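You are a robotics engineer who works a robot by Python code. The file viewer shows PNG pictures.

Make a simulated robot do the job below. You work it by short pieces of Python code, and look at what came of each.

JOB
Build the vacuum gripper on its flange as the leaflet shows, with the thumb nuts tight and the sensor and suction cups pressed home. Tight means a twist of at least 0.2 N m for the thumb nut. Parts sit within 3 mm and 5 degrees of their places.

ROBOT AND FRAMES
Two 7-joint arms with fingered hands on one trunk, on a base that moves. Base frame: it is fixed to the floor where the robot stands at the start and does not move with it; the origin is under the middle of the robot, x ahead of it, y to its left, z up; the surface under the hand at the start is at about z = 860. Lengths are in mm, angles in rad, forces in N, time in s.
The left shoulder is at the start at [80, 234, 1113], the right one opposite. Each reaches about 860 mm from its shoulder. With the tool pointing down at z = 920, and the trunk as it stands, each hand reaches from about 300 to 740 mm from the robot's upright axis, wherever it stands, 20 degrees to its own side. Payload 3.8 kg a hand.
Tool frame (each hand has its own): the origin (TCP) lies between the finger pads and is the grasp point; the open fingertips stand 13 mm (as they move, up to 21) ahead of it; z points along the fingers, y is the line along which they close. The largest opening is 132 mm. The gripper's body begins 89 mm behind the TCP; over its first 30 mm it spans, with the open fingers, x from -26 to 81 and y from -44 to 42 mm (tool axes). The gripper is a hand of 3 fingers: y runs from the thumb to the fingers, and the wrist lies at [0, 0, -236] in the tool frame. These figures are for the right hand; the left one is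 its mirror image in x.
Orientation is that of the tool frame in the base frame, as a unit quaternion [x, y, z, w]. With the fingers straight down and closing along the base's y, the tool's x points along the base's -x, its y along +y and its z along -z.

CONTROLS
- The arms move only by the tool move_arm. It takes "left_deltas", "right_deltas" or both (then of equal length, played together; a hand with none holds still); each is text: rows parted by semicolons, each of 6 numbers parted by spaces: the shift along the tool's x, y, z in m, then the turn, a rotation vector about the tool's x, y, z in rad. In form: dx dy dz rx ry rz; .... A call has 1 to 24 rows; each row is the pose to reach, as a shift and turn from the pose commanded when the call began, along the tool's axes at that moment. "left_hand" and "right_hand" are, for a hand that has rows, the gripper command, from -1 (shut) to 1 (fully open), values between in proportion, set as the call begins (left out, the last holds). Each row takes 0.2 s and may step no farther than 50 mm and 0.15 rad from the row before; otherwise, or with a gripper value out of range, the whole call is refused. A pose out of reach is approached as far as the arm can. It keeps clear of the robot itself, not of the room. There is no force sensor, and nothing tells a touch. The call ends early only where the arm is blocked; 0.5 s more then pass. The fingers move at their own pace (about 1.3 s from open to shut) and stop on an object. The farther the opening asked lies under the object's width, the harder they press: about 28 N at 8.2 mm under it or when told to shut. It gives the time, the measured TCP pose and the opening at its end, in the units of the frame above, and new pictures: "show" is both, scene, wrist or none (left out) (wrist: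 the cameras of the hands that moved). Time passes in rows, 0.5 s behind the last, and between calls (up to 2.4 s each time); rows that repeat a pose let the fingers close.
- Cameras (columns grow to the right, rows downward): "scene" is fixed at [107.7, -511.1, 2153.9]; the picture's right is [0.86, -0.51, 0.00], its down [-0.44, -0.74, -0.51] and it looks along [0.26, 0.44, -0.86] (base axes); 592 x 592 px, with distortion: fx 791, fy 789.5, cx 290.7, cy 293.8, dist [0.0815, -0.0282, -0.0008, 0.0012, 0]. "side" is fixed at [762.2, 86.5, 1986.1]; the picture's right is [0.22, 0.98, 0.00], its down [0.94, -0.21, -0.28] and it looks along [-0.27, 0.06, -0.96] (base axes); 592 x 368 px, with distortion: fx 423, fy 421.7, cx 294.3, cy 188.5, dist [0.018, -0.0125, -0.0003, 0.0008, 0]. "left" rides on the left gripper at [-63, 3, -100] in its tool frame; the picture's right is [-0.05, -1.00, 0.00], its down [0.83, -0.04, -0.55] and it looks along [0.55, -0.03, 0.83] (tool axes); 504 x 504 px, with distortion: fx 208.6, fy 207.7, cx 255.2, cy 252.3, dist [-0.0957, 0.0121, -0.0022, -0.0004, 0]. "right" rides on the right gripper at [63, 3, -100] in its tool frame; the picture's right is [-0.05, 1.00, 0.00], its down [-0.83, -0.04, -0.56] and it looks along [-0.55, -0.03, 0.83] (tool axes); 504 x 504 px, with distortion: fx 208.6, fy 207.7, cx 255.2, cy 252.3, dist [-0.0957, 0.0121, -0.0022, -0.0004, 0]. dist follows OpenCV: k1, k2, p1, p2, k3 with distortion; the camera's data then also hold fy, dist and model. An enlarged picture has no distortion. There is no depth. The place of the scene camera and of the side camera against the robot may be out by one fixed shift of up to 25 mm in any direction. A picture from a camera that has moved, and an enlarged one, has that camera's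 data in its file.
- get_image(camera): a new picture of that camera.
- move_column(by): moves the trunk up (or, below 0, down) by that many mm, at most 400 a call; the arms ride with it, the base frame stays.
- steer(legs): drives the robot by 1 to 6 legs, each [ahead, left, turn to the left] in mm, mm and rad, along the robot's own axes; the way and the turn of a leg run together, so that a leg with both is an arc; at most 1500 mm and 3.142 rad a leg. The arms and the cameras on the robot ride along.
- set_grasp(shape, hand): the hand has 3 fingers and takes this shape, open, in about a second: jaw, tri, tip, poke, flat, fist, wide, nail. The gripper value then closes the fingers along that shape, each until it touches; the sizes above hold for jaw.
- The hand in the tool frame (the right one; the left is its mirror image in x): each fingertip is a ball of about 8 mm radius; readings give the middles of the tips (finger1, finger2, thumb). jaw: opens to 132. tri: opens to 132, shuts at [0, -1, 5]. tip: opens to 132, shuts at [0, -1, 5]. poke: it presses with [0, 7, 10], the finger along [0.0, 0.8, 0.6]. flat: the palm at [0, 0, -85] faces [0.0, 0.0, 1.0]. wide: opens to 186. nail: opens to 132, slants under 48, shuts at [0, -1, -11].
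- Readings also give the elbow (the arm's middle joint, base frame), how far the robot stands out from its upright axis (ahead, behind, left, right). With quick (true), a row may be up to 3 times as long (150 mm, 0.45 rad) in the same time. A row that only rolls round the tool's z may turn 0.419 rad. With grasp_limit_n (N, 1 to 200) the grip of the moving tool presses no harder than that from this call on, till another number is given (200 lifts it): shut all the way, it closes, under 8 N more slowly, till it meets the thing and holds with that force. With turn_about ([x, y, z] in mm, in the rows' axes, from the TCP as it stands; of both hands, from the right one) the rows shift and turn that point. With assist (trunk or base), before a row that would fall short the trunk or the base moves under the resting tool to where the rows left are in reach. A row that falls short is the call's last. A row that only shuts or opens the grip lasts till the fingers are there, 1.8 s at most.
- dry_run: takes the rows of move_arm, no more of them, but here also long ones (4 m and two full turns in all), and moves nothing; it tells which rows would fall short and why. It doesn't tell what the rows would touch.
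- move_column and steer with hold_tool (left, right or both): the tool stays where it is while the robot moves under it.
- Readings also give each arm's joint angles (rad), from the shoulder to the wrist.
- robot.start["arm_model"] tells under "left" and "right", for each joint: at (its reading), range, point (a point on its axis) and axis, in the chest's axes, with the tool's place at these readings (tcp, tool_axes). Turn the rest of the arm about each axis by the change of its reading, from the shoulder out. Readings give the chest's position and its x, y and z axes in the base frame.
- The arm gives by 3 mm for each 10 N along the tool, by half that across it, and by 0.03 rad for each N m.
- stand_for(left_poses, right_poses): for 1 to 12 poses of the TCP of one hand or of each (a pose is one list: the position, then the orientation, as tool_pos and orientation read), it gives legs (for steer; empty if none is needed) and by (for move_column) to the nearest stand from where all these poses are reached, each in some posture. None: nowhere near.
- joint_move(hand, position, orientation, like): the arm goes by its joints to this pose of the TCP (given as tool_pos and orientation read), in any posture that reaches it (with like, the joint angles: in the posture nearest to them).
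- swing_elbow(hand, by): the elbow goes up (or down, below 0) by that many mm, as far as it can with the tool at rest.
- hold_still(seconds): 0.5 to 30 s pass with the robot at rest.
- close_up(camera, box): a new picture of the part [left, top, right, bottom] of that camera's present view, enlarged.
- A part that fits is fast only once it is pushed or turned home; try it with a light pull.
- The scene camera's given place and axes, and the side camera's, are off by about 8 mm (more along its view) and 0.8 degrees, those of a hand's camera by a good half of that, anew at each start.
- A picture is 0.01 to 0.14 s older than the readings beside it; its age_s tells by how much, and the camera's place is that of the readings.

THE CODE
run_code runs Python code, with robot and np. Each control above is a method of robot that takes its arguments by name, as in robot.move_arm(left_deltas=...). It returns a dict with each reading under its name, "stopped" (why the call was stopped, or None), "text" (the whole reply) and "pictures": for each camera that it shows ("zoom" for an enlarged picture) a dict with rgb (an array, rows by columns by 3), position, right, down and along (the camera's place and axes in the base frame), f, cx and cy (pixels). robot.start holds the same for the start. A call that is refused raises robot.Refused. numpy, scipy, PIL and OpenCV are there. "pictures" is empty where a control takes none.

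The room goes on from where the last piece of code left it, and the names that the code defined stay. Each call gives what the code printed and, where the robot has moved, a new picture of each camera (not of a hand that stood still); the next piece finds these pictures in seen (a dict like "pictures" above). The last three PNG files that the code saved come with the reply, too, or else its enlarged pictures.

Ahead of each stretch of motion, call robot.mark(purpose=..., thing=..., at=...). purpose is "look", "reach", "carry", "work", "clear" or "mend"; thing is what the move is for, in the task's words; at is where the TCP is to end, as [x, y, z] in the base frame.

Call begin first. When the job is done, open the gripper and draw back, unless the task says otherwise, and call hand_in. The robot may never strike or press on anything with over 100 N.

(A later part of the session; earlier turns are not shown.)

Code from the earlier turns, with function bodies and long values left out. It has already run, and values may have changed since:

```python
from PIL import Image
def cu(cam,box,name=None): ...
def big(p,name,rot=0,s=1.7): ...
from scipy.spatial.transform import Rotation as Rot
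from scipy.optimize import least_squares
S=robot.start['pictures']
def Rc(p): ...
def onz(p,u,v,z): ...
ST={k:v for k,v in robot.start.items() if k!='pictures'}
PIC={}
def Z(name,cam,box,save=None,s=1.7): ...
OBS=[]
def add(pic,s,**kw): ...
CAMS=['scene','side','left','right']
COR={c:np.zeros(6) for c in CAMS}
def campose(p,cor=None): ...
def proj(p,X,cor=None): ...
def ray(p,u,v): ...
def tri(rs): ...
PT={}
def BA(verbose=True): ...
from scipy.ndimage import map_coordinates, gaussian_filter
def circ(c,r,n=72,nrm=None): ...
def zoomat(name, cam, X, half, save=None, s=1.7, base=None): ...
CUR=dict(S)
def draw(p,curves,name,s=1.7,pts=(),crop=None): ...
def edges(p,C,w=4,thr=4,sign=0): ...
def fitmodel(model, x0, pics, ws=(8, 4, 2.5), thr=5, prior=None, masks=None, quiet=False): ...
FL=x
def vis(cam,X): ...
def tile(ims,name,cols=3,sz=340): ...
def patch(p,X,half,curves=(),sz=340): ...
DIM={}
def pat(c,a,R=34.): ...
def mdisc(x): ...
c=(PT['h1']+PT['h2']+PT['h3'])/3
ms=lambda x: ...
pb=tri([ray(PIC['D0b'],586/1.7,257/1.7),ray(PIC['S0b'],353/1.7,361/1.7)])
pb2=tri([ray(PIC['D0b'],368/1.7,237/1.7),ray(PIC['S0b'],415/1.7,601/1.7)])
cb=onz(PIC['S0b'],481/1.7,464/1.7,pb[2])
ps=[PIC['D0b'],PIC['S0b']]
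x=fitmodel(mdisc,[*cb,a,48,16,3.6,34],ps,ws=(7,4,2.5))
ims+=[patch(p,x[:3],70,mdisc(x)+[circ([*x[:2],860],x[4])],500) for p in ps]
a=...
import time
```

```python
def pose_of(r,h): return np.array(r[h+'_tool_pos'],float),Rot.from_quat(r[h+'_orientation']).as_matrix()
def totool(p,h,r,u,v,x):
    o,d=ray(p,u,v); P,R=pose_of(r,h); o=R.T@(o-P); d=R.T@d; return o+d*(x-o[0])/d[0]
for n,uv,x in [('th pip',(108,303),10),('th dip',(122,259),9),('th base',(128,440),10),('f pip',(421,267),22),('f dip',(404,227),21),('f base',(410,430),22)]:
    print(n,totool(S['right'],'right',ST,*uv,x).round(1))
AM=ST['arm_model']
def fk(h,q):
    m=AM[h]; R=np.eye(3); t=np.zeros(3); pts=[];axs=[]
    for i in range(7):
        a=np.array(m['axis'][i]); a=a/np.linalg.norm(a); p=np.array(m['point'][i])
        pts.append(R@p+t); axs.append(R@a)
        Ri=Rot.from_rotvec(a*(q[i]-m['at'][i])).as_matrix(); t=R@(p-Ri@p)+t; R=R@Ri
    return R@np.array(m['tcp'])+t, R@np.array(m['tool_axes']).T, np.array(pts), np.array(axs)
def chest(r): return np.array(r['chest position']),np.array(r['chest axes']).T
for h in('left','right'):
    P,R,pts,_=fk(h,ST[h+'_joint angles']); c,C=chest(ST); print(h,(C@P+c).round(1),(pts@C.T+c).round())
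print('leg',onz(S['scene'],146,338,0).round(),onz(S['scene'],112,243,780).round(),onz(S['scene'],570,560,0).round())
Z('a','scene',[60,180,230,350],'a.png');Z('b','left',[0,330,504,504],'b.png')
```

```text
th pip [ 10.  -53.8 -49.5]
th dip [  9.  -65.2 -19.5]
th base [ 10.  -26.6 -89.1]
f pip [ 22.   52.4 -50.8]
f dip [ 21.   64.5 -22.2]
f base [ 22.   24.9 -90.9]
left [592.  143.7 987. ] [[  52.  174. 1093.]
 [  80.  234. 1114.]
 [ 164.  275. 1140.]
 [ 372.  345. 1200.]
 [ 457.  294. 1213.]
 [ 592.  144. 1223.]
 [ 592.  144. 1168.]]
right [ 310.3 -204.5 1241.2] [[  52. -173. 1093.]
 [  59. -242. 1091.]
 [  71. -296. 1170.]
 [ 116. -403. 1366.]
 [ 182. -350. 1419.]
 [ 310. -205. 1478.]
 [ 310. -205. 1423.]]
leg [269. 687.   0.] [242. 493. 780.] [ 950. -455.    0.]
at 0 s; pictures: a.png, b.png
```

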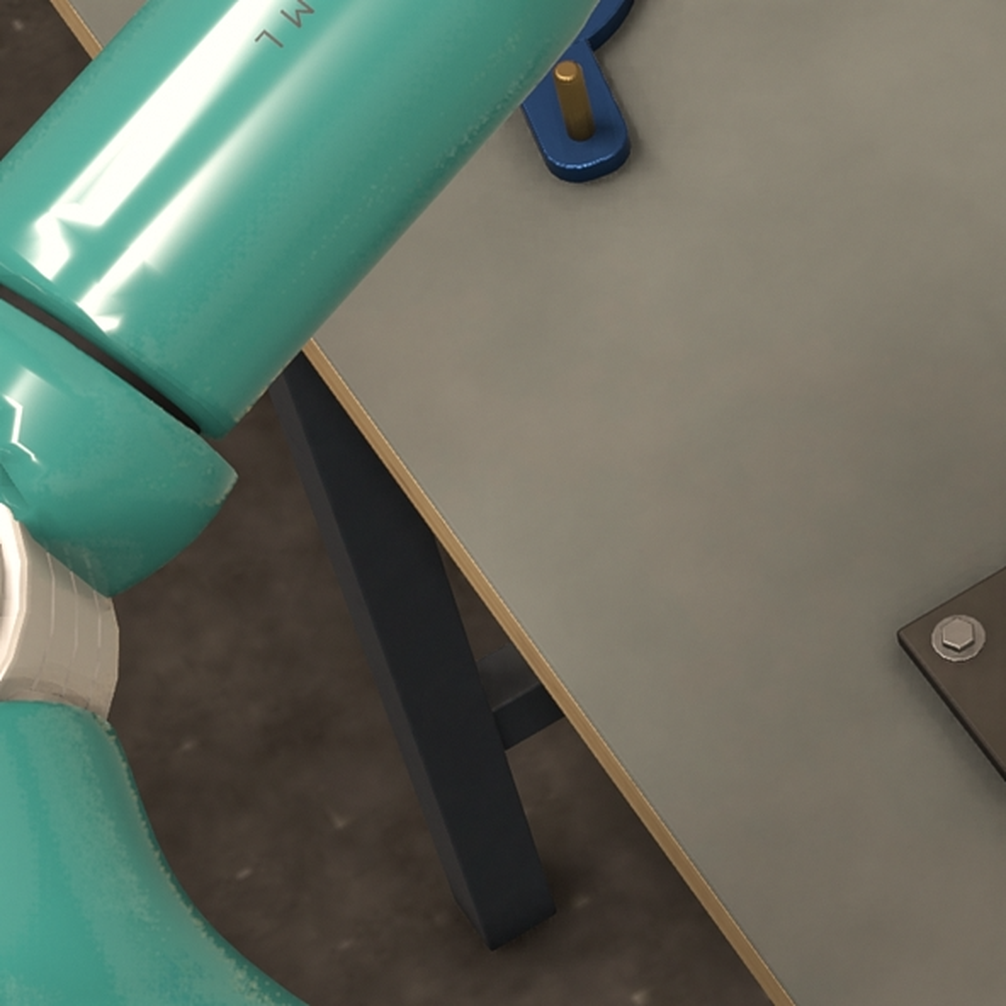

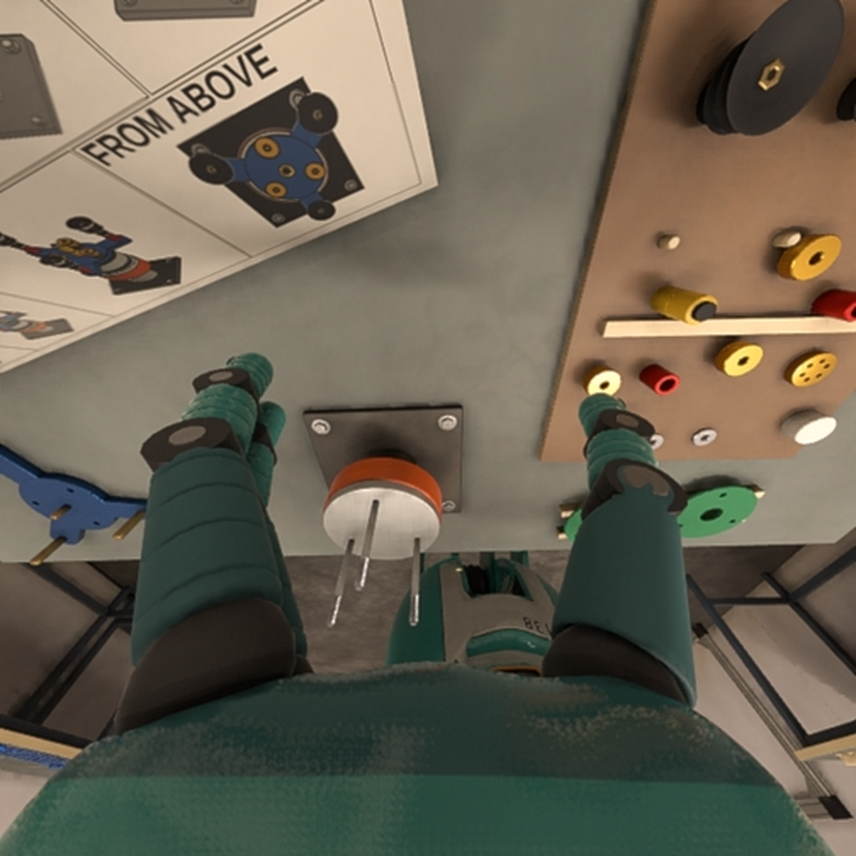

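```python
def sph(p,c,r=8,n=36):
    o,_=campose(p); d=c-o; L=np.linalg.norm(d); d=d/L; a=np.cross(d,[0.3,0.2,1]); a/=np.linalg.norm(a); b=np.cross(d,a)
    return circ(c-d*r*r/L,r*np.sqrt(1-r*r/L/L),n,np.array([a,b,d]).T)
def tips(r,h):
    P,R=pose_of(r,h); return np.array(r[h+'_fingertips'])@R.T+P
ims=[]
for cam,h,k in [('left','left',0),('left','left',2),('scene','left',2),('side','left',2),('right','right',0),('right','right',2),('side','right',2),('scene','right',2),('side','right',1)]:
    T=tips(ST,h); p=zoomat('t',cam,T[k],25); ims.append(patch(p,T[k],22,[sph(p,t) for t in T]))
tile(ims,'a.png')
```

```text
at 0 s; pictures: a.png
```

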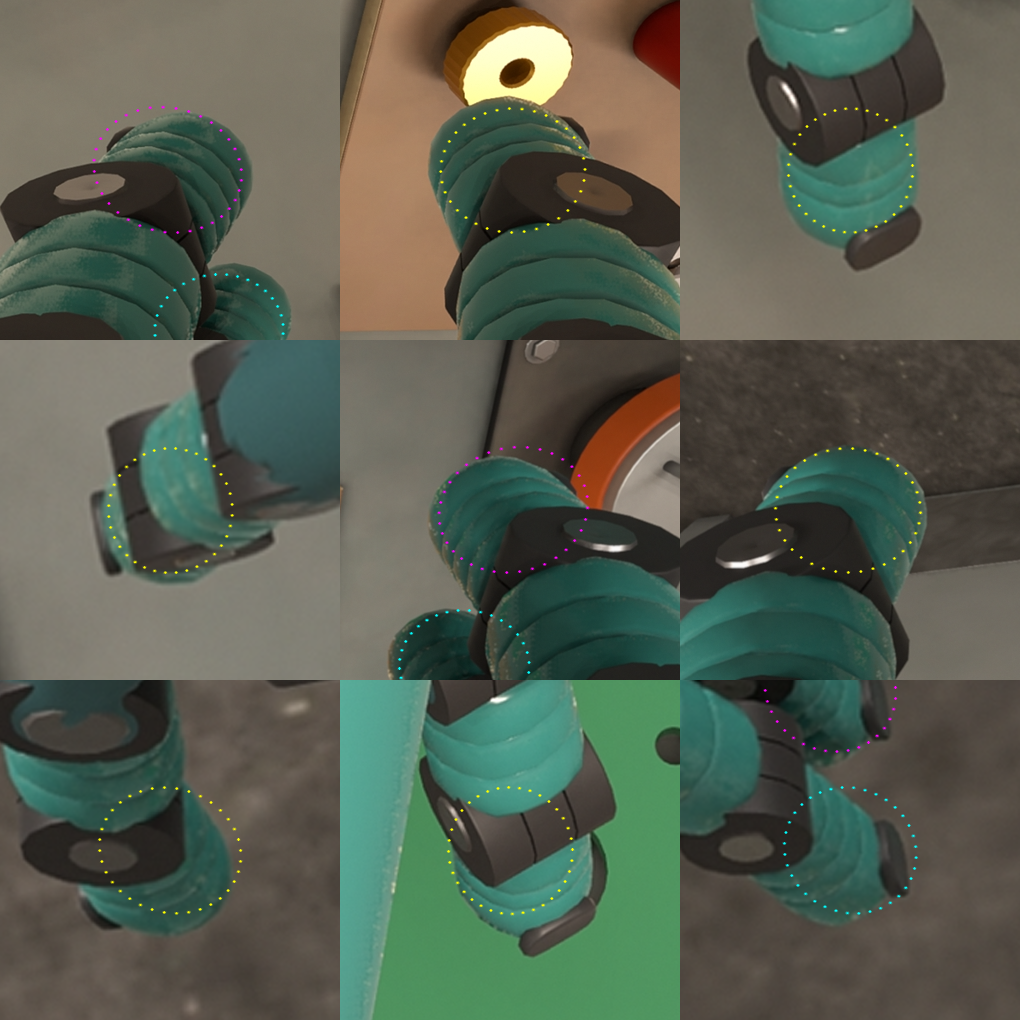

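```python
from scipy.spatial.transform import Slerp
def Ry(deg):
    a=np.radians(deg); y=np.array([np.cos(a),np.sin(a),0]); z=np.array([0,0,-1.]); return np.c_[np.cross(y,z),y,z]
def yaw_of(R): return np.degrees(np.arctan2(R[1,1],R[0,1]))%360
def rv(R): return Rot.from_matrix(R).as_rotvec()
def ex(v): return Rot.from_rotvec(v).as_matrix()
LAST=dict(ST); LOG=[]
CMD={h:pose_of(ST,h) for h in('left','right')}
def dense(P0,R0,wps,blend):
    Ps=[np.array(P0,float)];Rs=[R0]
    for w in wps:
        Ps.append(np.array(w[0],float)); r=w[1] if len(w)>1 else None
        Rs.append(Rs[-1] if r is None else (Ry(r) if np.isscalar(r) else r))
    n=len(Ps); sl=Slerp(np.arange(n),Rot.from_matrix(Rs)); K=np.c_[np.array(Ps),np.arange(n)]
    out=[K[0]]
    for i in range(1,n-1):
        la=np.linalg.norm(K[i,:3]-K[i-1,:3])+1e-6; lb=np.linalg.norm(K[i+1,:3]-K[i,:3])+1e-6
        a=K[i]+(K[i-1]-K[i])*min(.5,blend/la); b=K[i]+(K[i+1]-K[i])*min(.5,blend/lb)
        out+=list(np.linspace(out[-1],a,60)[1:]); t=np.linspace(0,1,40)[1:,None]; out+=list((1-t)**2*a+2*t*(1-t)*K[i]+t*t*b)
    out+=list(np.linspace(out[-1],K[-1],100)[1:]); out=np.array(out); out[:,3]=np.clip(out[:,3],0,n-1)
    return out,sl
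def sample(P0,R0,wps,step=44,ang=.135,blend=40,N=None,ease=True):
    D,sl=dense(P0,R0,wps,blend); Rr=sl(D[:,3])
    ds=np.maximum(np.linalg.norm(np.diff(D[:,:3],axis=0),axis=1)/step,(Rr[:-1].inv()*Rr[1:]).magnitude()/ang); s=np.r_[0,np.cumsum(ds+1e-12)]
    def wts(n):
        w=np.ones(n)
        if ease and n>=4: w[0]=.6; w[-1]=.4; w[-2]=.8
        return w
    n=1
    while wts(n).sum()<s[-1]-1e-6: n+=1
    if N: n=max(n,N)
    u=np.cumsum(wts(n))/wts(n).sum()*s[-1]
    E=np.c_[[np.interp(u,s,D[:,k]) for k in range(4)]].T
    return [(e[:3],sl(min(e[3],D[-1,3])).as_matrix()) for e in E]
def rows(P0,R0,ps): return '; '.join(' '.join('%.5f'%v for v in np.r_[R0.T@(P-P0)/1000,rv(R0.T@R)]) for P,R in ps)
def upd(r):
    LAST.update({k:v for k,v in r.items() if k not in('pictures',)})
    return r
def rep(hs=('left','right')):
    for h in hs:
        P,R=pose_of(LAST,h); print(h,P,'yaw %.2f'%yaw_of(R),'tilt',np.degrees(R[:2,2]).round(2),'open',LAST[h+'_opening'],LAST[h+'_shape'],'q',np.round(LAST[h+'_joint angles'],2))
    print('t',LAST['clock'],'stopped',LAST['stopped'])
def gv(mm,full=132.): return float(np.clip(2*mm/full-1,-1,1))
def mv(left=None,right=None,lo=None,ro=None,frm='meas',dry=False,hold=0,pre=0,N=None,raw=False,quiet=False,**kw):
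    sk={k:kw.pop(k) for k in('step','ang','blend','ease') if k in kw}
    W={h:w for h,w in(('left',left),('right',right)) if w is not None}
    B={h:(pose_of(LAST,h) if frm=='meas' else CMD[h]) for h in W}
    if raw: ps=W
    else:
        n=max([len(sample(*B[h],W[h],N=N,**sk)) for h in W]); ps={h:sample(*B[h],W[h],N=n,**sk) for h in W}
    ps={h:[B[h]]*pre+list(ps[h])+[ps[h][-1]]*hold for h in W}
    a={h+'_deltas':rows(*B[h],ps[h]) for h in W}; n=len(next(iter(ps.values())))
    if dry: print(n,'rows:',robot.dry_run(**a)['text']); return
    if lo is not None: a['left_hand']=lo
    if ro is not None: a['right_hand']=ro
    r=upd(robot.move_arm(**a,**kw)); LOG.append((a,{k:v for k,v in r.items() if k!='pictures'}))
    for h in W: CMD[h]=ps[h][-1]
    if not quiet or r['stopped']: rep(W); 
    if r['stopped'] or 'short' in r['text']: print(r['text'][:600])
    return r
def look(*cams):
    for c in cams or CAMS:
        p=dict(robot.get_image(camera=c)['pictures'][c]); p['cam']=c; CUR[c]=p
g2=DIM['g2'][:3]
WL=[([560,190,1050],110),([420,375,1030],190)]
WR=[([g2[0]-5,g2[1]-10,1000],160),([g2[0],g2[1],925],169)]
mv(left=WL,right=WR,dry=True)
```

```text
15 rows: right hand would fall short: row 9, 10, 11, 12, 13, 14, 15 (row 9: joint 2 at its end (1 is at the shoulder); short by 10.0 mm and 0.052 rad; another posture of the arm reaches the last pose; with assist the robot looks for a place from which the rows are in reach)
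left fingertips at the last pose, as now bent (base frame): [[344.0, 374.0, 1025.0], [349.0, 350.0, 1025.0], [493.0, 388.0, 1026.0]]
right fingertips at the last pose, as now bent (base frame): [[294.0, -76.0, 920.0], [298.0, -52.0, 920.0], [442.0, -93.0, 920.0]]
at 0 s; pictures: scene, side
```

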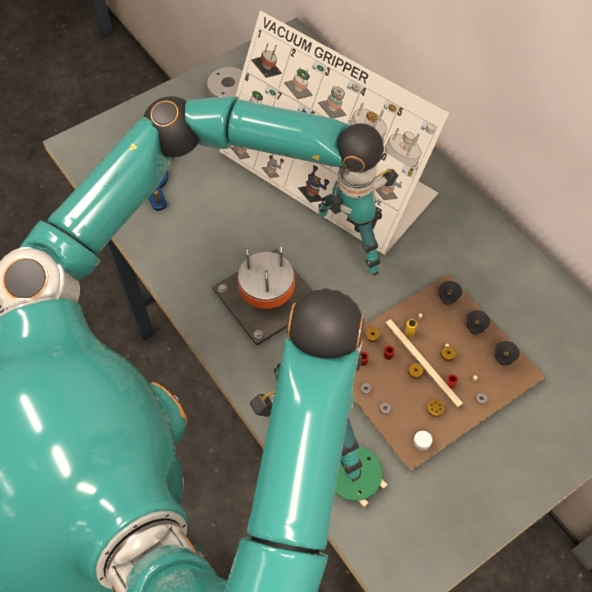

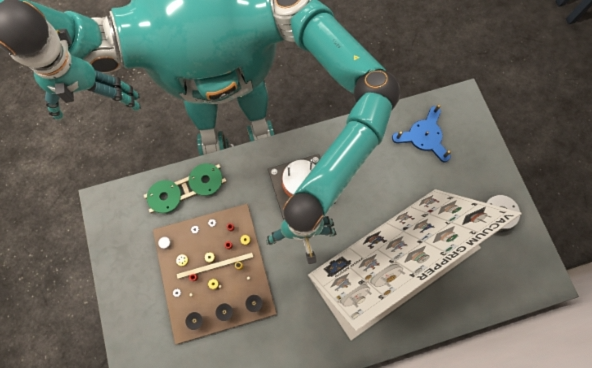

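```python
def ik(h,P,R,q0,base=None,wreg=2.,mid=0.):
    c,C=chest(LAST)
    if base is not None: c=c+np.r_[base,0] if len(base)==2 else c+np.array(base)
    Pc=C.T@(np.array(P)-c); Rr=C.T@R; lo,hi=np.array(AM[h]['range']).T
    def f(q):
        p,r,_,_=fk(h,q); return np.r_[p-Pc,300*rv(Rr.T@r),wreg*(q-q0),mid*((q-(lo+hi)/2)/((hi-lo)/2))**4]
    s=least_squares(f,np.clip(q0,lo+1e-3,hi-1e-3),bounds=(lo,hi)); q=s.x
    return q,np.linalg.norm(s.fun[:6]),(C@fk(h,q)[2][3]+c),np.minimum(q-lo,hi-q).min()
rng=np.random.default_rng(0)
def iks(h,P,R,base=None,n=14):
    lo,hi=np.array(AM[h]['range']).T; out=[]
    for i in range(n):
        q,e,el,m=ik(h,P,R,rng.uniform(lo,hi),base,wreg=0,mid=3.)
        if e<3 and not any(np.abs(q-o[0]).max()<.2 for o in out): out.append((q,e,el,m))
    for q,e,el,m in out: print('   ',q.round(2),'err %.1f'%e,'elbow',el.round(),'margin %.2f'%m)
    return out
for nm,P,y,b in [('g2',[368,-77,876],169,None),('fl',[438,177,1030],162,None),('fl low',[438,177,950],162,None),('fl',[438,177,1040],220,(50,230)),('filt',[521,-207,880],200,(50,230)),('cup',[731,-153,890],200,(50,230))]:
    print(nm); iks('right',P,Ry(y),b)
```

```text
g2
    [ 2.1   0.99 -1.56  2.23 -1.46  1.31  1.86] err 0.0 elbow [ 366. -367. 1186.] margin 0.29
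    [ 2.08  0.99 -1.53  2.23  1.67 -1.33 -1.28] err 0.0 elbow [ 367. -368. 1181.] margin 0.29
fl
    [ 2.44  0.23 -1.41  1.07  1.99 -1.62 -1.46] err 0.0 elbow [ 353. -108. 1239.] margin 0.38
    [ 2.49  0.23 -1.5   1.07 -1.06  1.57  1.66] err 0.0 elbow [ 346. -107. 1252.] margin 0.44
fl low
    [ 2.36  0.22 -1.53  1.18 -1.17  1.45  1.73] err 0.0 elbow [ 365. -112. 1211.] margin 0.56
    [ 2.31  0.22 -1.45  1.18  1.89 -1.51 -1.39] err 0.0 elbow [ 370. -114. 1197.] margin 0.50
fl
    [ 2.4   0.99 -1.42  1.98 -1.06  1.54  0.79] err 0.0 elbow [ 389. -118. 1272.] margin 0.47
    [ 2.33  0.98 -1.33  1.98  2.05 -1.59 -2.32] err 0.0 elbow [ 398. -119. 1256.] margin 0.41
filt
    [-0.38  2.36  0.35  1.63  2.23 -1.01  3.  ] err 0.1 elbow [ 261. -239. 1260.] margin 0.00
    [ 1.7   1.72 -1.41  1.76 -1.38  1.36  0.08] err 0.0 elbow [ 243. -301. 1172.] margin 0.65
    [ 2.17  0.11  1.96  1.76  1.49  1.47 -1.75] err 0.0 elbow [ 442.   80. 1144.] margin 0.51
    [-0.55  2.24  0.64  1.62 -1.08  1.13 -0.05] err 0.0 elbow [ 251. -262. 1231.] margin 0.32
    [ 2.15  0.1   1.94  1.76 -1.64 -1.49  1.39] err 0.0 elbow [ 442.   80. 1140.] margin 0.51
cup
    [ 1.96  0.46  1.72  0.42 -1.45 -1.62  2.33] err 0.1 elbow [ 451.  -47. 1114.] margin 0.38
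    [ 1.93  0.64  1.62  0.03  1.8   1.61 -0.61] err 1.7 elbow [ 438. -105. 1124.] margin 0.00
    [ 1.97  0.46  1.78  0.42  1.62  1.61 -0.81] err 0.1 elbow [ 451.  -47. 1116.] margin 0.39
    [ 1.92  0.86 -1.54  0.42  1.83 -1.54  2.76] err 0.0 elbow [ 434. -115. 1127.] margin 0.24
    [ 1.94  0.86 -1.6   0.42 -1.26  1.53 -0.38] err 0.1 elbow [ 434. -115. 1129.] margin 0.39
at 0 s; pictures: none, as the robot has not moved
```

```python
q1,e,el,m=ik('right',[g2[0],g2[1],960],Ry(169),np.array([2.1,.99,-1.56,2.23,-1.46,1.31,1.86]),mid=3); print(q1,e,el,m)
q0=np.array(LAST['right_joint angles']); c,C=chest(LAST)
for t in np.linspace(0,1,11):
    p,r,pts,_=fk('right',q0+t*(q1-q0)); print((C@p+c).round(),(C@r)[:,2].round(2),(C@pts[3]+c).round())
mv(left=WL,dry=True)
```

```text
[ 2.24663893  1.04931564 -1.45702289  2.18858699 -1.23397351  1.41917996  1.78446755] 0.014883723978511539 [ 347.12360528 -373.65985432 1231.66164898] 0.32468300960069474
[ 310. -204. 1241.] [ 0.  0. -1.] [ 116. -403. 1366.]
[ 324. -262. 1235.] [ 0.08  0.09 -0.99] [  93. -449. 1338.]
[ 339. -305. 1212.] [ 0.12  0.19 -0.97] [  85. -488. 1300.]
[ 356. -326. 1177.] [ 0.13  0.28 -0.95] [  93. -518. 1259.]
[ 377. -322. 1137.] [ 0.11  0.36 -0.93] [ 118. -535. 1219.]
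[ 397. -293. 1098.] [ 0.06  0.41 -0.91] [ 156. -539. 1187.]
[ 409. -247. 1064.] [ 0.    0.42 -0.91] [ 202. -529. 1167.]
[ 411. -192. 1036.] [-0.05  0.38 -0.93] [ 250. -505. 1162.]
[ 401. -139. 1010.] [-0.08  0.29 -0.95] [ 293. -470. 1172.]
[385. -98. 985.] [-0.07  0.16 -0.99] [ 327. -425. 1197.]
[369. -78. 960.] [-0.  0. -1.] [ 347. -374. 1232.]
15 rows: every row is in reach
left fingertips at the last pose, as now bent (base frame): [[344.0, 374.0, 1025.0], [349.0, 350.0, 1025.0], [493.0, 388.0, 1026.0]]
at 0 s; pictures: scene, side
```

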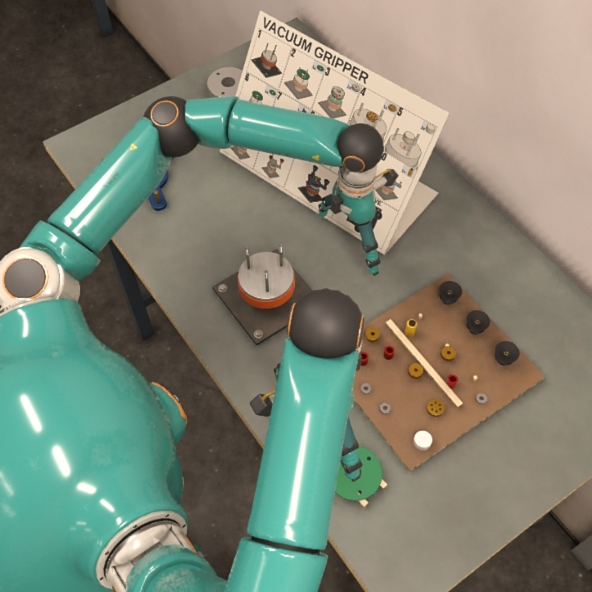

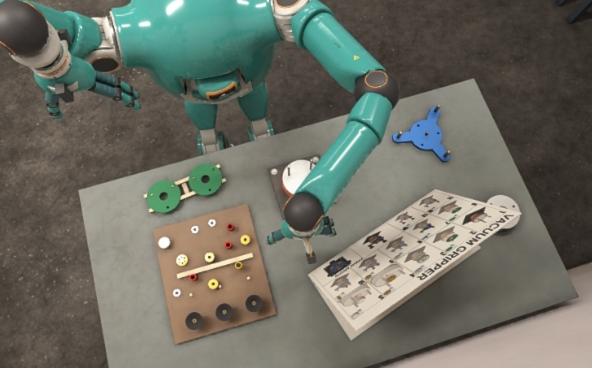

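```python
def quat(R): return [float(v) for v in Rot.from_matrix(R).as_quat()]
def mark(p,t,at): robot.mark(purpose=p,thing=t,at=[round(float(v),1) for v in at])
mark('reach','gasket',[g2[0],g2[1],876])
r=upd(robot.joint_move(hand='right',position=[float(g2[0]),float(g2[1]),945.],orientation=quat(Ry(169)),like=[float(v) for v in q1])); rep(); print(r['text'])
look()
p=zoomat('R1g2','right',g2,75); x=fitmodel(mdisc,DIM['g2'],[p],ws=(12,6,3),prior=[5,5,5,1,.02,.1,.1,.02]); print(x.round(2),np.degrees(x[3]))
draw(p,mdisc(DIM['g2']),'a.png')
```

```text
left [592.1 142.8 987.6] yaw 90.00 tilt [0. 0.] open 132.0 jaw q [ 2.12  0.91 -1.44  1.28 -1.31  1.62 -0.74]
right [367.3 -77.5 945.1] yaw 169.13 tilt [-0.09 -0.07] open 131.7 jaw q [ 2.14  1.02 -1.42  2.19 -1.31  1.43  1.81]
t 4.6 stopped None
clock: 4.6
left_tool_pos: [592.1, 142.8, 987.6]
left_orientation: [0.0, 1.0, 0.0, 0.0]
left_opening: 132.0
left_shape: jaw
left_fingertips: [[-12.4, 73.8, 4.9], [12.6, 74.0, 4.7], [0.1, -75.5, 3.7]]
left_joint angles: [2.117, 0.911, -1.443, 1.283, -1.312, 1.616, -0.737]
left_elbow: [371.0, 342.8, 1204.4]
right_tool_pos: [367.3, -77.5, 945.1]
right_orientation: [-0.637, 0.771, 0.0, -0.001]
right_opening: 131.7
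right_shape: jaw
right_fingertips: [[11.8, 74.2, 4.8], [-12.3, 74.5, 4.4], [0.3, -74.6, 3.6]]
right_joint angles: [2.143, 1.021, -1.424, 2.194, -1.306, 1.431, 1.806]
right_elbow: [351.0, -371.1, 1216.4]
trunk travel left (down, up): [-400.0, 82.0]
robot x, y, heading: [0.1, 1.8, 0.001]
stands out: [679.0, 280.0, 416.0, 437.0]
chest position: [30.6, 0.4, 1106.8]
chest axes: [[0.921, 0.0, -0.3896], [0.0, 1.0, 0.0], [0.3896, 0.0, 0.921]]
   n 192 med 0.33 [369.68 -77.11 877.85   0.21  45.87  11.85   3.47  34.05] 12.127824929875139
at 5 s; pictures: scene, right, side, a.png
```

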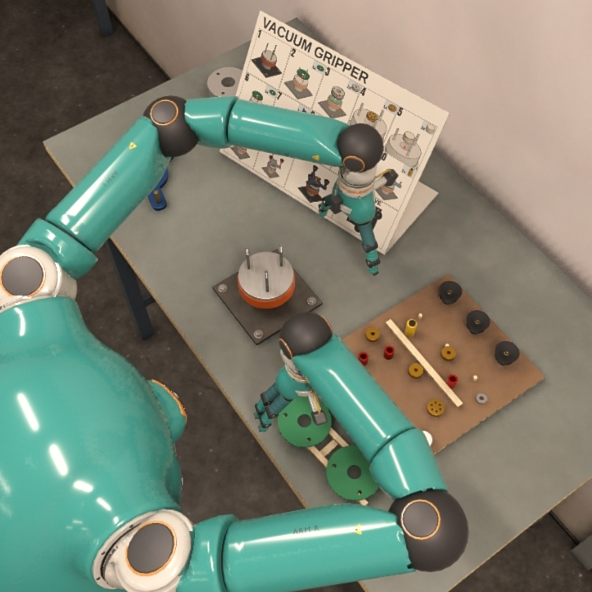

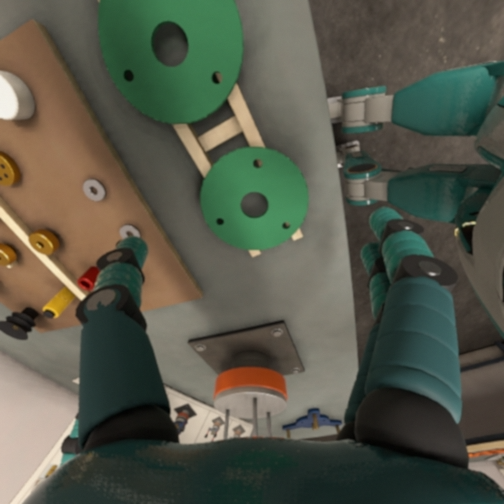

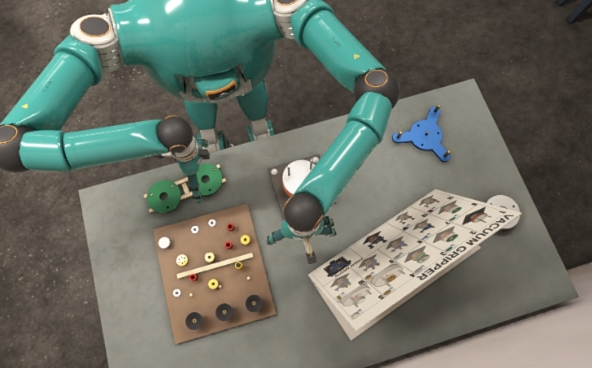

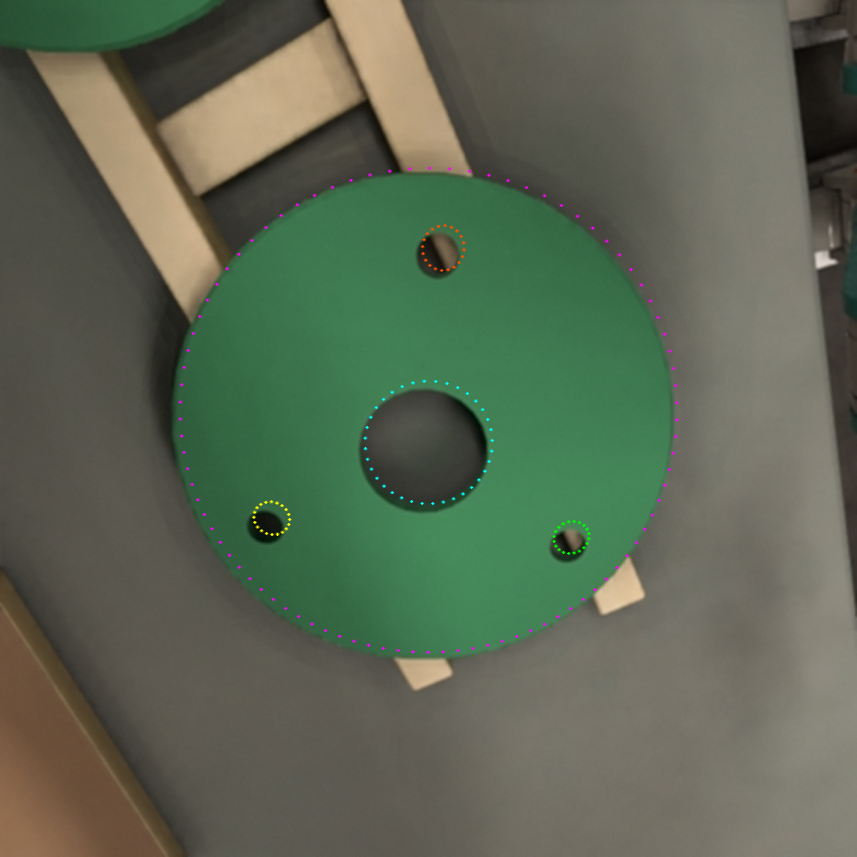

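```python
FEAT={}
for n in('nut1','nut2','nut3'): FEAT['c'+n]=[np.r_[PT[n][:2],883.5],12.25]
for n in('w1','w2','w3'): FEAT['c'+n]=[np.r_[PT[n][:2],871.7],9.3]
for n in('sl1','sl2','sl3'): FEAT['c'+n]=[np.r_[PT[n][:2],889.8],8.3]
for n in('cupA','cupB','cupC'): FEAT['c'+n]=[np.r_[PT[n][:2]+[.5,.3],901.9],21.]
FEAT['cstrn']=[DIM['strn'][:3].copy(),14.7];FEAT['cfilt']=[DIM['filt'][:3].copy(),14.75]
FEAT['cfl']=[FL[:3].copy(),49.64]
for g in('g1','g2'):
    FEAT['c'+g]=[DIM[g][:3].copy(),11.85]
    for k,h in enumerate(pat(DIM[g][:3],DIM[g][3])): FEAT['c%s%d'%(g,k)]=[h,3.47]
for k,h in enumerate(pat(DIM['sp'][:3],DIM['sp'][3])): FEAT['csp%d'%k]=[h,3.4]
FEAT['cbody']=[DIM['body'][:3].copy(),15.45]
for k,h in enumerate(pat(DIM['body'][:3],DIM['body'][3])): FEAT['cbody%d'%k]=[h,3.5]
def cobs(p,n,slack=3.):
    X,r=FEAT[n]; o,R=campose(p); d=((X-o)@R.T)[2]
    if d<30: return
    U=proj(p,circ(X,r,16)); H,W=p['rgb'].shape[:2]
    if U.min()<6 or U[:,0].max()>W-6 or U[:,1].max()>H-6: return
    sc=p['f']/d
    if r*sc<4: return
    m=lambda x:[circ([x[0],x[1],X[2]],x[2],48)]; best=None
    # coarse search then refine
    if '_g' not in p: p['_g']=gaussian_filter(p['rgb'].astype(float),(.8,.8,0))
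    if '_m' not in p:
        gy,gx=np.gradient(p['_g'],axis=(0,1)); p['_m']=np.minimum(np.sqrt((gx**2+gy**2).sum(-1)),15)
    U=proj(p,circ(X,r,48)); s=int(np.ceil(slack*sc)); g=np.arange(-s,s+1); du,dv=np.meshgrid(g,g)
    sco=map_coordinates(p['_m'],[U[:,1,None,None]+dv,U[:,0,None,None]+du],order=1).mean(0); i=np.unravel_index(sco.argmax(),sco.shape)
    u=proj(p,X)[0]+[du[i],dv[i]]; X0=onz(p,*u,X[2])
    try: x=fitmodel(m,[X0[0],X0[1],r],[p],ws=(3,2.5),quiet=True)
    except Exception: return
    q,N,ok=edges(p,m(x)[0],2.5,5); e=abs(((proj(p,m(x)[0])-q)*N).sum(1)); fr=(ok&(e<max(.9,.2*sc))).mean()
    if fr<.7 or abs(x[2]-r)>.55: return
    return proj(p,[x[0],x[1],X[2]])[0]
VIEW={}
def harvest(key,names=None,slack=3.):
    p=PIC[key]; got=[]
    for n in names or FEAT:
        u=cobs(p,n,slack)
        if u is not None: OBS.append((key,n,*u)); got.append(n)
    return got
def survey(tag,cam,names=None,slack=3.):
    got=[]
    for n in names or FEAT:
        if not vis(cam,FEAT[n][0]): continue
        key=f'{tag}{cam}{n}'; p=zoomat(key,cam,FEAT[n][0],FEAT[n][1]*1.3+10); p['view']=tag+cam
        g=harvest(key,[n],slack)
        if not g: del PIC[key]
        else: p.pop('_g',None); p.pop('_m',None)
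        got+=g
    print(tag,cam,got)
# old pictures
for k,p in PIC.items(): p.setdefault('view',('1' if k=='R1g2' else '0')+p['cam'])
OBS[:]=[o for o in OBS if o[1] in('sA','sB','sC','bMM','bMP','p0','p1','p2','sens','cupA','cupB','cupC')]
for k in list(PIC):
    if PIC[k]['view']=='0right' and k not in('t','a','b','c'): print(k,harvest(k))
t0=time.time()
for c in CAMS: survey('1' if c=='right' else '0',c)
print(time.time()-t0)
```

```text
R0t ['cnut1', 'cnut2', 'cnut3', 'cw1', 'cw2', 'cw3', 'csl1', 'csl2', 'ccupA', 'ccupB', 'ccupC', 'cstrn', 'cfilt', 'cg1', 'cg10', 'cg2', 'cg20', 'cg21', 'cg22']
R0f ['cfl']
g1right ['cg1', 'cg10', 'cg11', 'cg12', 'cg22']
g2right ['cg2', 'cg20', 'cg21', 'cg22']
0 scene ['cnut1', 'cnut2', 'cw3', 'ccupA', 'ccupB', 'ccupC', 'cstrn', 'cfl', 'cg1', 'cg11', 'cg12', 'cg2', 'cg21', 'cg22', 'cbody', 'cbody0', 'cbody1']
0 side ['cnut1', 'cnut2', 'cnut3', 'cw1', 'cw2', 'cw3', 'csl1', 'csl2', 'csl3', 'ccupA', 'ccupB', 'ccupC', 'cstrn', 'cfilt', 'cg1', 'cg10', 'cg11', 'cg12', 'cg2', 'cg20', 'cg21', 'csp0', 'csp1', 'csp2', 'cbody0']
0 left ['cnut1', 'cnut2', 'cw2', 'csl2', 'cfl', 'cg1', 'cg10', 'cg12', 'csp0', 'csp1', 'csp2']
1 right ['cw2', 'csl2', 'cg1', 'cg10', 'cg11', 'cg2', 'cg20', 'cg21', 'cg22', 'csp1', 'csp2']
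91.49236941337585
at 5 s; pictures: 188_zoom.png, 189_zoom.png, 190_zoom.png
```

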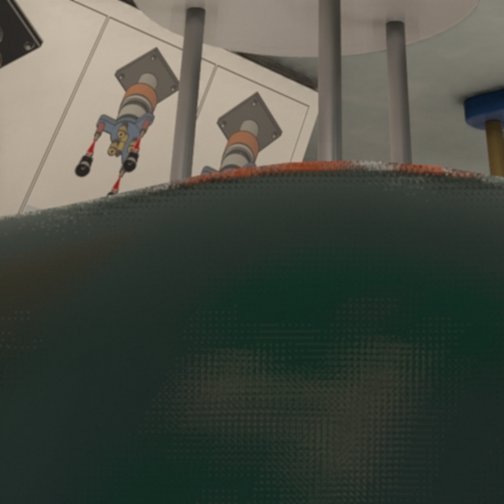

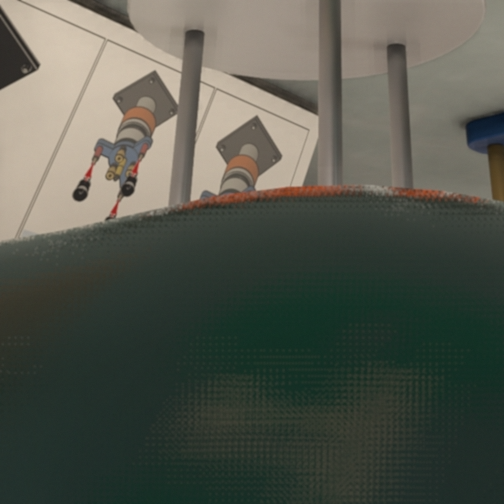

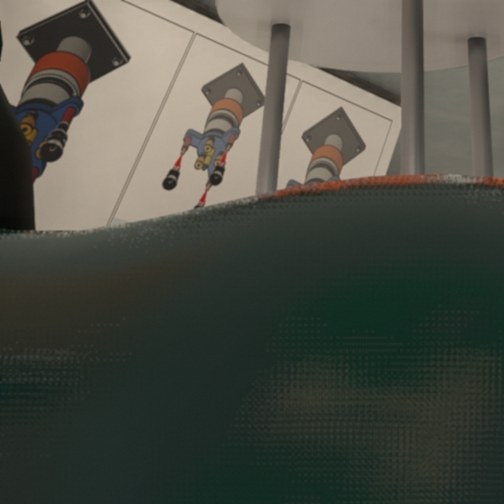

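```python
VC={}
def campose(p,cor=None,vc=None):
    c=(cor or COR)[p['cam']]
    if '_R' not in p: p['_R']=Rc(p)
    R=p['_R']; v=(VC if vc is None else vc).get(p.get('view'))
    if v is not None: c=c+v
    return np.array(p['position'],float)+R.T@c[:3], Rot.from_rotvec(c[3:]).as_matrix()@R
EXTRA=[]
def BA(verbose=True):
    vw=lambda o:PIC[o[0]]['view']
    names=[n for n in dict.fromkeys(o[1] for o in OBS) if len({vw(o) for o in OBS if o[1]==n})>1]
    ob=[o for o in OBS if o[1] in names]
    X0=np.array([tri([ray(PIC[o[0]],o[2],o[3]) for o in ob if o[1]==n]) for n in names])
    views=list(dict.fromkeys(vw(o) for o in ob if PIC[o[0]]['cam'] in('left','right'))); nv=len(views)
    sig=np.array([[15]*3+[.012]*3]*2+[[2.5]*3+[.006]*3]*2); sv=np.array([.5]*3+[.001]*3)
    ci=np.array([CAMS.index(PIC[o[0]]['cam']) for o in ob]); vi=np.array([views.index(vw(o)) if vw(o) in views else nv for o in ob]); ni=np.array([names.index(o[1]) for o in ob])
    Rg=np.array([Rc(PIC[o[0]]) for o in ob]); Pg=np.array([PIC[o[0]]['position'] for o in ob]); F=np.array([PIC[o[0]]['f'] for o in ob]); U=np.array([[o[2]-PIC[o[0]]['cx'],o[3]-PIC[o[0]]['cy']] for o in ob])
    d=np.linalg.norm(X0[ni]-Pg,axis=1); su=np.hypot(.4,.12*F/d)
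    def f(x):
        C=x[:24].reshape(4,6); V=np.r_[x[24:24+6*nv].reshape(-1,6),np.zeros((1,6))]; X=x[24+6*nv:].reshape(-1,3); c=C[ci]+V[vi]
        Y=Rot.from_rotvec(c[:,3:]).apply(np.einsum('nij,nj->ni',Rg,X[ni]-Pg)-c[:,:3])
        r=(F[:,None]*Y[:,:2]/Y[:,2:]-U)/su[:,None]; r=r/np.sqrt(np.sqrt(1+(r**2).sum(1)/4))[:,None]
        cor=dict(zip(CAMS,C))
        return np.concatenate([r.ravel(),(C/sig).ravel(),(V[:nv]/sv).ravel()]+[e(cor,dict(zip(names,X))) for e in EXTRA])
    s=least_squares(f,np.r_[np.concatenate([COR[c] for c in CAMS]),np.concatenate([VC.get(v,np.zeros(6)) for v in views]),X0.ravel()],x_scale='jac')
    sd=np.sqrt(np.diag(np.linalg.pinv(s.jac.T@s.jac)))
    for i,c in enumerate(CAMS): COR[c]=s.x[6*i:6*i+6]; print(c,COR[c][:3].round(1),np.degrees(COR[c][3:]).round(2),'sd',sd[6*i:6*i+3].round(1))
    for i,v in enumerate(views):
        VC[v]=s.x[24+6*i:30+6*i]
        if verbose: print('  ',v,VC[v][:3].round(2),np.degrees(VC[v][3:]).round(2))
    for n,X in zip(names,s.x[24+6*nv:].reshape(-1,3)):
        PT[n]=X
        if n in FEAT and np.linalg.norm(X-FEAT[n][0])<5: FEAT[n][0]=X
    r=s.fun[:2*len(ob)].reshape(-1,2); print('rms',np.sqrt((r**2).mean()).round(2),len(ob))
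    for o,e in zip(ob,r):
        if np.hypot(*e)>2.5: print('  res',o[:2],e.round(1))
    if verbose: print('; '.join('%s %s'%(n,PT[n].round(1)) for n in names))
OBS[:]=[o for o in OBS if not(o[0].startswith('1right') and o[1].startswith('csp'))]
BA()
Image.fromarray(CUR['right']['rgb']).resize((200,200)).save('a.png')
```

```text
scene [-8.4 -2.7 17.6] [-0.17  0.42  0.16] sd [3.2 3.4 3.2]
side [ 4.2 -0.7 10.1] [-0.15  0.26  0.59] sd [2.8 4.1 3.1]
left [ 0.4  0.8 -2. ] [-0.02  0.   -0.1 ] sd [1.5 1.6 1.7]
right [-0.8 -1.2  1. ] [ 0.04 -0.21 -0.21] sd [0.9 1.3 1.6]
   0left [ 0.02  0.03 -0.08] [-0.  0. -0.]
   0right [-0.02  0.01 -0.08] [ 0.   -0.01  0.01]
   1right [-0.02 -0.06  0.12] [-0.    0.   -0.02]
rms 0.51 122
  res ('R0f', 'sB') [-0.   2.8]
cupA [719.6  -2.9 900.2]; cupB [724.2 -77.6 901. ]; cupC [ 729.9 -152.1  900.9]; sens [620.8 -24.4 908.1]; p1 [298.9 598.1 903.3]; p2 [355.6 472.2 903.4]; p0 [364.  551.4 886.7]; sA [ 472.1  179.5 1004.1]; sB [ 418.9  204.3 1003.8]; sC [ 424.2  145.8 1004. ]; bMM [384.5 111.9 872.4]; bMP [372.7 228.3 875.7]; cnut1 [557.1   1.4 886.1]; cnut2 [582.9 -95.8 886.5]; cnut3 [651.4 -96.9 885.2]; cw1 [492.6 -77.5 874.3]; cw2 [ 501.1 -124.5  874.6]; cw3 [ 653.4 -191.8  874.2]; csl1 [516.4 -30.7 891.4]; csl2 [562.6 -43.1 892.3]; ccupA [719.8  -2.9 905. ]; ccupB [725.1 -77.3 905.2]; ccupC [ 730.5 -151.8  905.2]; cstrn [ 575.  -167.6  878.2]; cfilt [ 521.5 -205.2  884.9]; cg1 [ 394.4 -193.4  877.8]; cg10 [ 427.4 -186.3  877.8]; cg2 [369.3 -76.7 878. ]; cg20 [402.5 -69.5 877.8]; cg21 [346.7 -51.5 877.9]; cg22 [ 358.9 -108.8  878.1]; cfl [438.4 176.2 938.9]; cg11 [ 371.7 -168.3  877.9]; cg12 [ 383.9 -225.6  877.9]; cbody0 [614.8 709.6 887.8]; csp0 [367.2 585.2 871.2]; csp1 [332.9 537.7 871.3]; csp2 [391.3 531.7 871.3]
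at 5 s; pictures: a.png
```

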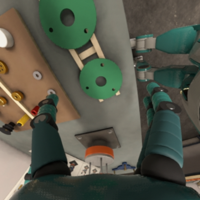

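```python
def fit_tip(p,c,axis,r=8.6,cone=75):
    # outline of the distal half of a fingertip; axis: direction of the finger (world)
    o,_=campose(p); d=c-o; d/=np.linalg.norm(d); a=axis-d*(axis@d); a/=np.linalg.norm(a); b=np.cross(d,a)
    m=lambda x:[sph(p,c+a*x[0]+b*x[1],x[2],72)]
    def mask(p,j,C):
        v=C-C.mean(0); v/=np.linalg.norm(v,axis=1)[:,None]; return v@a>np.cos(np.radians(cone))
    sc=p['f']/np.linalg.norm(c-o)
    x=fitmodel(m,[0,0,r],[p],ws=(2.2*sc,1*sc,max(2,.4*sc)),masks=mask,prior=[5,5,.3],quiet=True)
    return c+a*x[0]+b*x[1],x,m(x)
ims=[];TP=[]
for cam,h,k in [('left','left',0),('left','left',2),('left','left',1),('right','right',0),('right','right',2),('right','right',1),('scene','right',0),('scene','right',1),('side','right',2),('scene','left',2),('scene','left',0),('side','left',2)]:
    T=tips(LAST,h); P,R=pose_of(LAST,h); key='tip%s%s%d'%(cam,h,k); p=zoomat(key,cam,T[k],25); p['view']='1'+cam
    ax=R@np.array([0,.33 if k<2 else -.33,.94]); c,x,cv=fit_tip(p,T[k],ax,8.3 if k<2 else 9,cone=100); print(key,x.round(2))
    ims.append(patch(p,T[k],18,[sph(p,T[k])]+cv,250)); TP.append((key,T[k],proj(p,c)[0]))
tile(ims,'a.png',4,250)
```

```text
tipleftleft0 [-0.95  1.56  7.94]
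tipleftleft2 [-0.51 -0.08  8.75]
tipleftleft1 [0.55 1.02 7.85]
tiprightright0 [-1.73 -0.81  9.2 ]
tiprightright2 [-1.25 -0.96  8.71]
tiprightright1 [ 0.01 -2.16  7.83]
tipsceneright0 [-2.89  0.68  8.49]
tipsceneright1 [-0.4  -0.17  6.76]
tipsideright2 [-0.24 -0.36  8.93]
tipsceneleft2 [0.16 0.62 8.66]
tipsceneleft0 [ 1.32 -1.08  8.27]
tipsideleft2 [-0.5   0.45  8.89]
at 5 s; pictures: a.png
```

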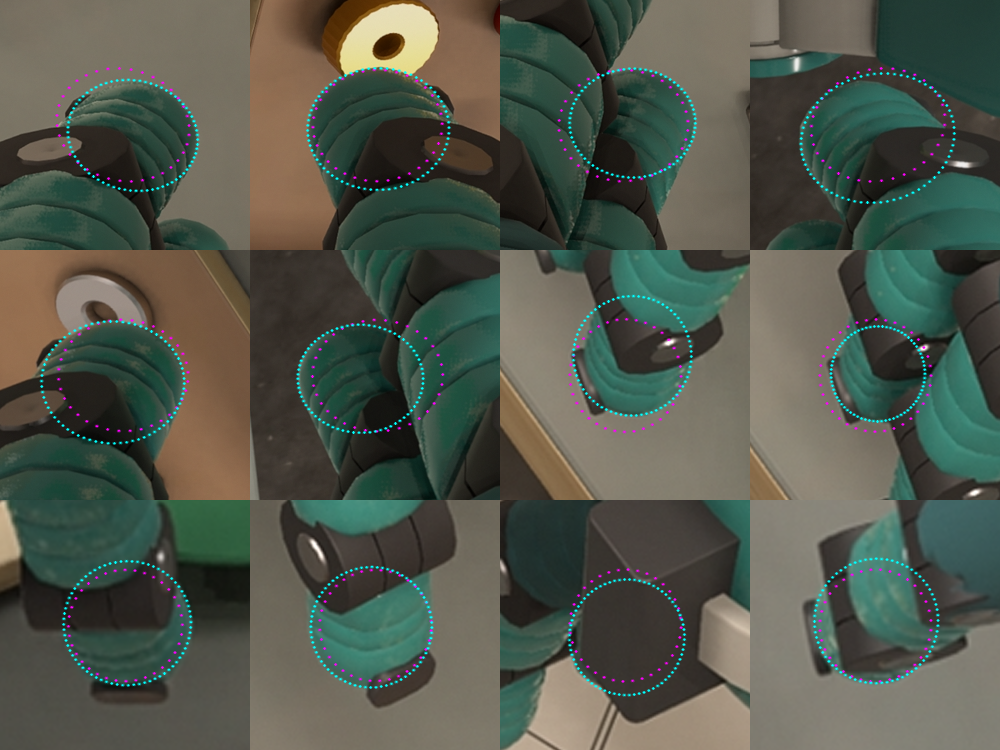

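```python
good=[t for t in TP if t[0] in('tipleftleft0','tipleftleft2','tipleftleft1','tiprightright0','tiprightright2','tiprightright1','tipsideright2','tipsceneleft2','tipsideleft2')]
def e_tips(cor,X):
    r=[]
    for key,T,uv in good:
        p=PIC[key]; sc=p['f']/np.linalg.norm(T-p['position']); r.append((proj(p,T,cor)[0]-uv)/sc/(.6 if p['cam'] in('left','right') else .9))
    return np.concatenate(r)
def e_pat(cor,X):
    r=[]
    for g in(('sA','sB','sC'),('cg10','cg11','cg12'),('cg20','cg21','cg22'),('csp0','csp1','csp2')):
        if all(n in X for n in g): r+=[(np.linalg.norm(X[g[i]]-X[g[i-1]])-34*3**.5)/.2 for i in range(3)]
    for g in(('cnut1','cnut2','cnut3'),('ccupA','ccupB','ccupC'),('cw1','cw2','cw3'),('cg1','cg2')):
        r+=[(X[g[i]][2]-X[g[0]][2])/.3 for i in range(1,len(g))]
    return np.array(r)
EXTRA[:]=[e_tips,e_pat]; BA(); print(e_tips(COR,None).round(1))
Image.fromarray(CUR['right']['rgb']).resize((100,100)).save('a.png')
```

```text
scene [-11.   -1.4  14.5] [-0.23  0.32  0.18] sd [2.2 2.6 1.3]
side [ 4.1 -1.   7.5] [-0.13  0.22  0.57] sd [1.9 3.  1.1]
left [-0.1  0.4 -2.8] [-0.07  0.05 -0.12] sd [0.4 0.4 0.4]
right [ 0.  -2.4  0.6] [ 0.15 -0.19 -0.2 ] sd [0.4 0.4 0.4]
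   0left [ 0.18 -0.03  0.32] [-0.   -0.01 -0.  ]
   0right [-0.73  0.09 -0.67] [ 0.    0.03 -0.  ]
   1right [-0.55  0.37  0.59] [ 0.01  0.02 -0.01]
rms 0.52 122
  res ('R0f', 'sB') [0.3 3. ]
cupA [720.4  -2.8 899.9]; cupB [725.  -77.7 900.7]; cupC [ 730.7 -152.4  900.6]; sens [621.4 -24.3 907.6]; p1 [298.9 600.2 902.7]; p2 [355.7 473.8 902.8]; p0 [364.2 553.3 886.1]; sA [ 472.1  180.2 1003.7]; sB [ 418.7  205.1 1003.3]; sC [ 423.9  146.4 1003.6]; bMM [384.4 112.5 871.5]; bMP [372.8 229.6 874.2]; cnut1 [557.5   1.6 885.5]; cnut2 [583.4 -95.9 885.8]; cnut3 [652.  -97.  885.4]; cw1 [492.8 -77.5 873.7]; cw2 [ 501.3 -124.6  873.8]; cw3 [ 654.  -192.2  873.7]; csl1 [516.7 -30.6 890.7]; csl2 [563.1 -43.  891.7]; ccupA [720.6  -2.9 904.8]; ccupB [725.9 -77.4 904.9]; ccupC [ 731.3 -152.2  904.9]; cstrn [ 575.4 -167.9  877.6]; cfilt [ 521.8 -205.5  884.3]; cg1 [ 394.2 -193.6  876.9]; cg10 [ 427.4 -186.5  876.9]; cg2 [369.2 -76.6 877. ]; cg20 [402.4 -69.4 877. ]; cg21 [346.4 -51.3 877. ]; cg22 [ 358.7 -108.9  877.3]; cfl [438.5 176.9 938.3]; cg11 [ 371.4 -168.4  877.1]; cg12 [ 383.7 -225.9  876.9]; cbody0 [615.8 711.8 887.3]; csp0 [367.5 587.2 870.6]; csp1 [333.  539.5 870.6]; csp2 [391.6 533.5 870.6]
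[-0.4 -1.6  0.3  0.  -0.3  1.7  0.1 -3.   2.3 -1.1  4.4  0.  -0.4  0.2  0.6  0.  -0.6  0.2]
at 5 s; pictures: a.png
```

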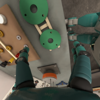

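```python
g2=FEAT['cg2'][0].copy()
mark('reach','gasket',[g2[0],g2[1],878])
r=mv(left=WL,right=[([g2[0],g2[1],898],169)],ro=gv(106))
print(LAST['right_fingertips']); look()
p=zoomat('R2g2','right',g2,75); p['view']='2right'; x=fitmodel(mdisc,[*g2,.21,46,11.9,3.47,34],[p],ws=(12,6,3),prior=[5,5,5,1,.02,.1,.1,.02]); print(x.round(2),np.degrees(x[3]))
draw(p,mdisc(x)+[sph(p,t) for t in tips(LAST,'right')],'a.png')
```

```text
left [ 418.6  376.5 1029.8] yaw 190.07 tilt [ 0.18 -0.15] open 132.0 jaw q [ 2.19  1.8  -1.49  1.95 -1.2   1.69  0.82]
right [370.9 -75.2 897.7] yaw 168.97 tilt [-0.09 -0.07] open 103.1 jaw q [ 2.06  0.99 -1.48  2.21 -1.43  1.38  1.84]
t 8.1 stopped None
[[12.6, 61.4, 5.3], [-12.0, 60.2, 4.9], [0.1, -62.6, 3.8]]
   n 193 med 0.46 [369.7  -77.26 876.15   0.21  46.    11.88   3.51  34.  ] 11.98317093619085
at 8 s; pictures: scene, right, left, side, a.png
```

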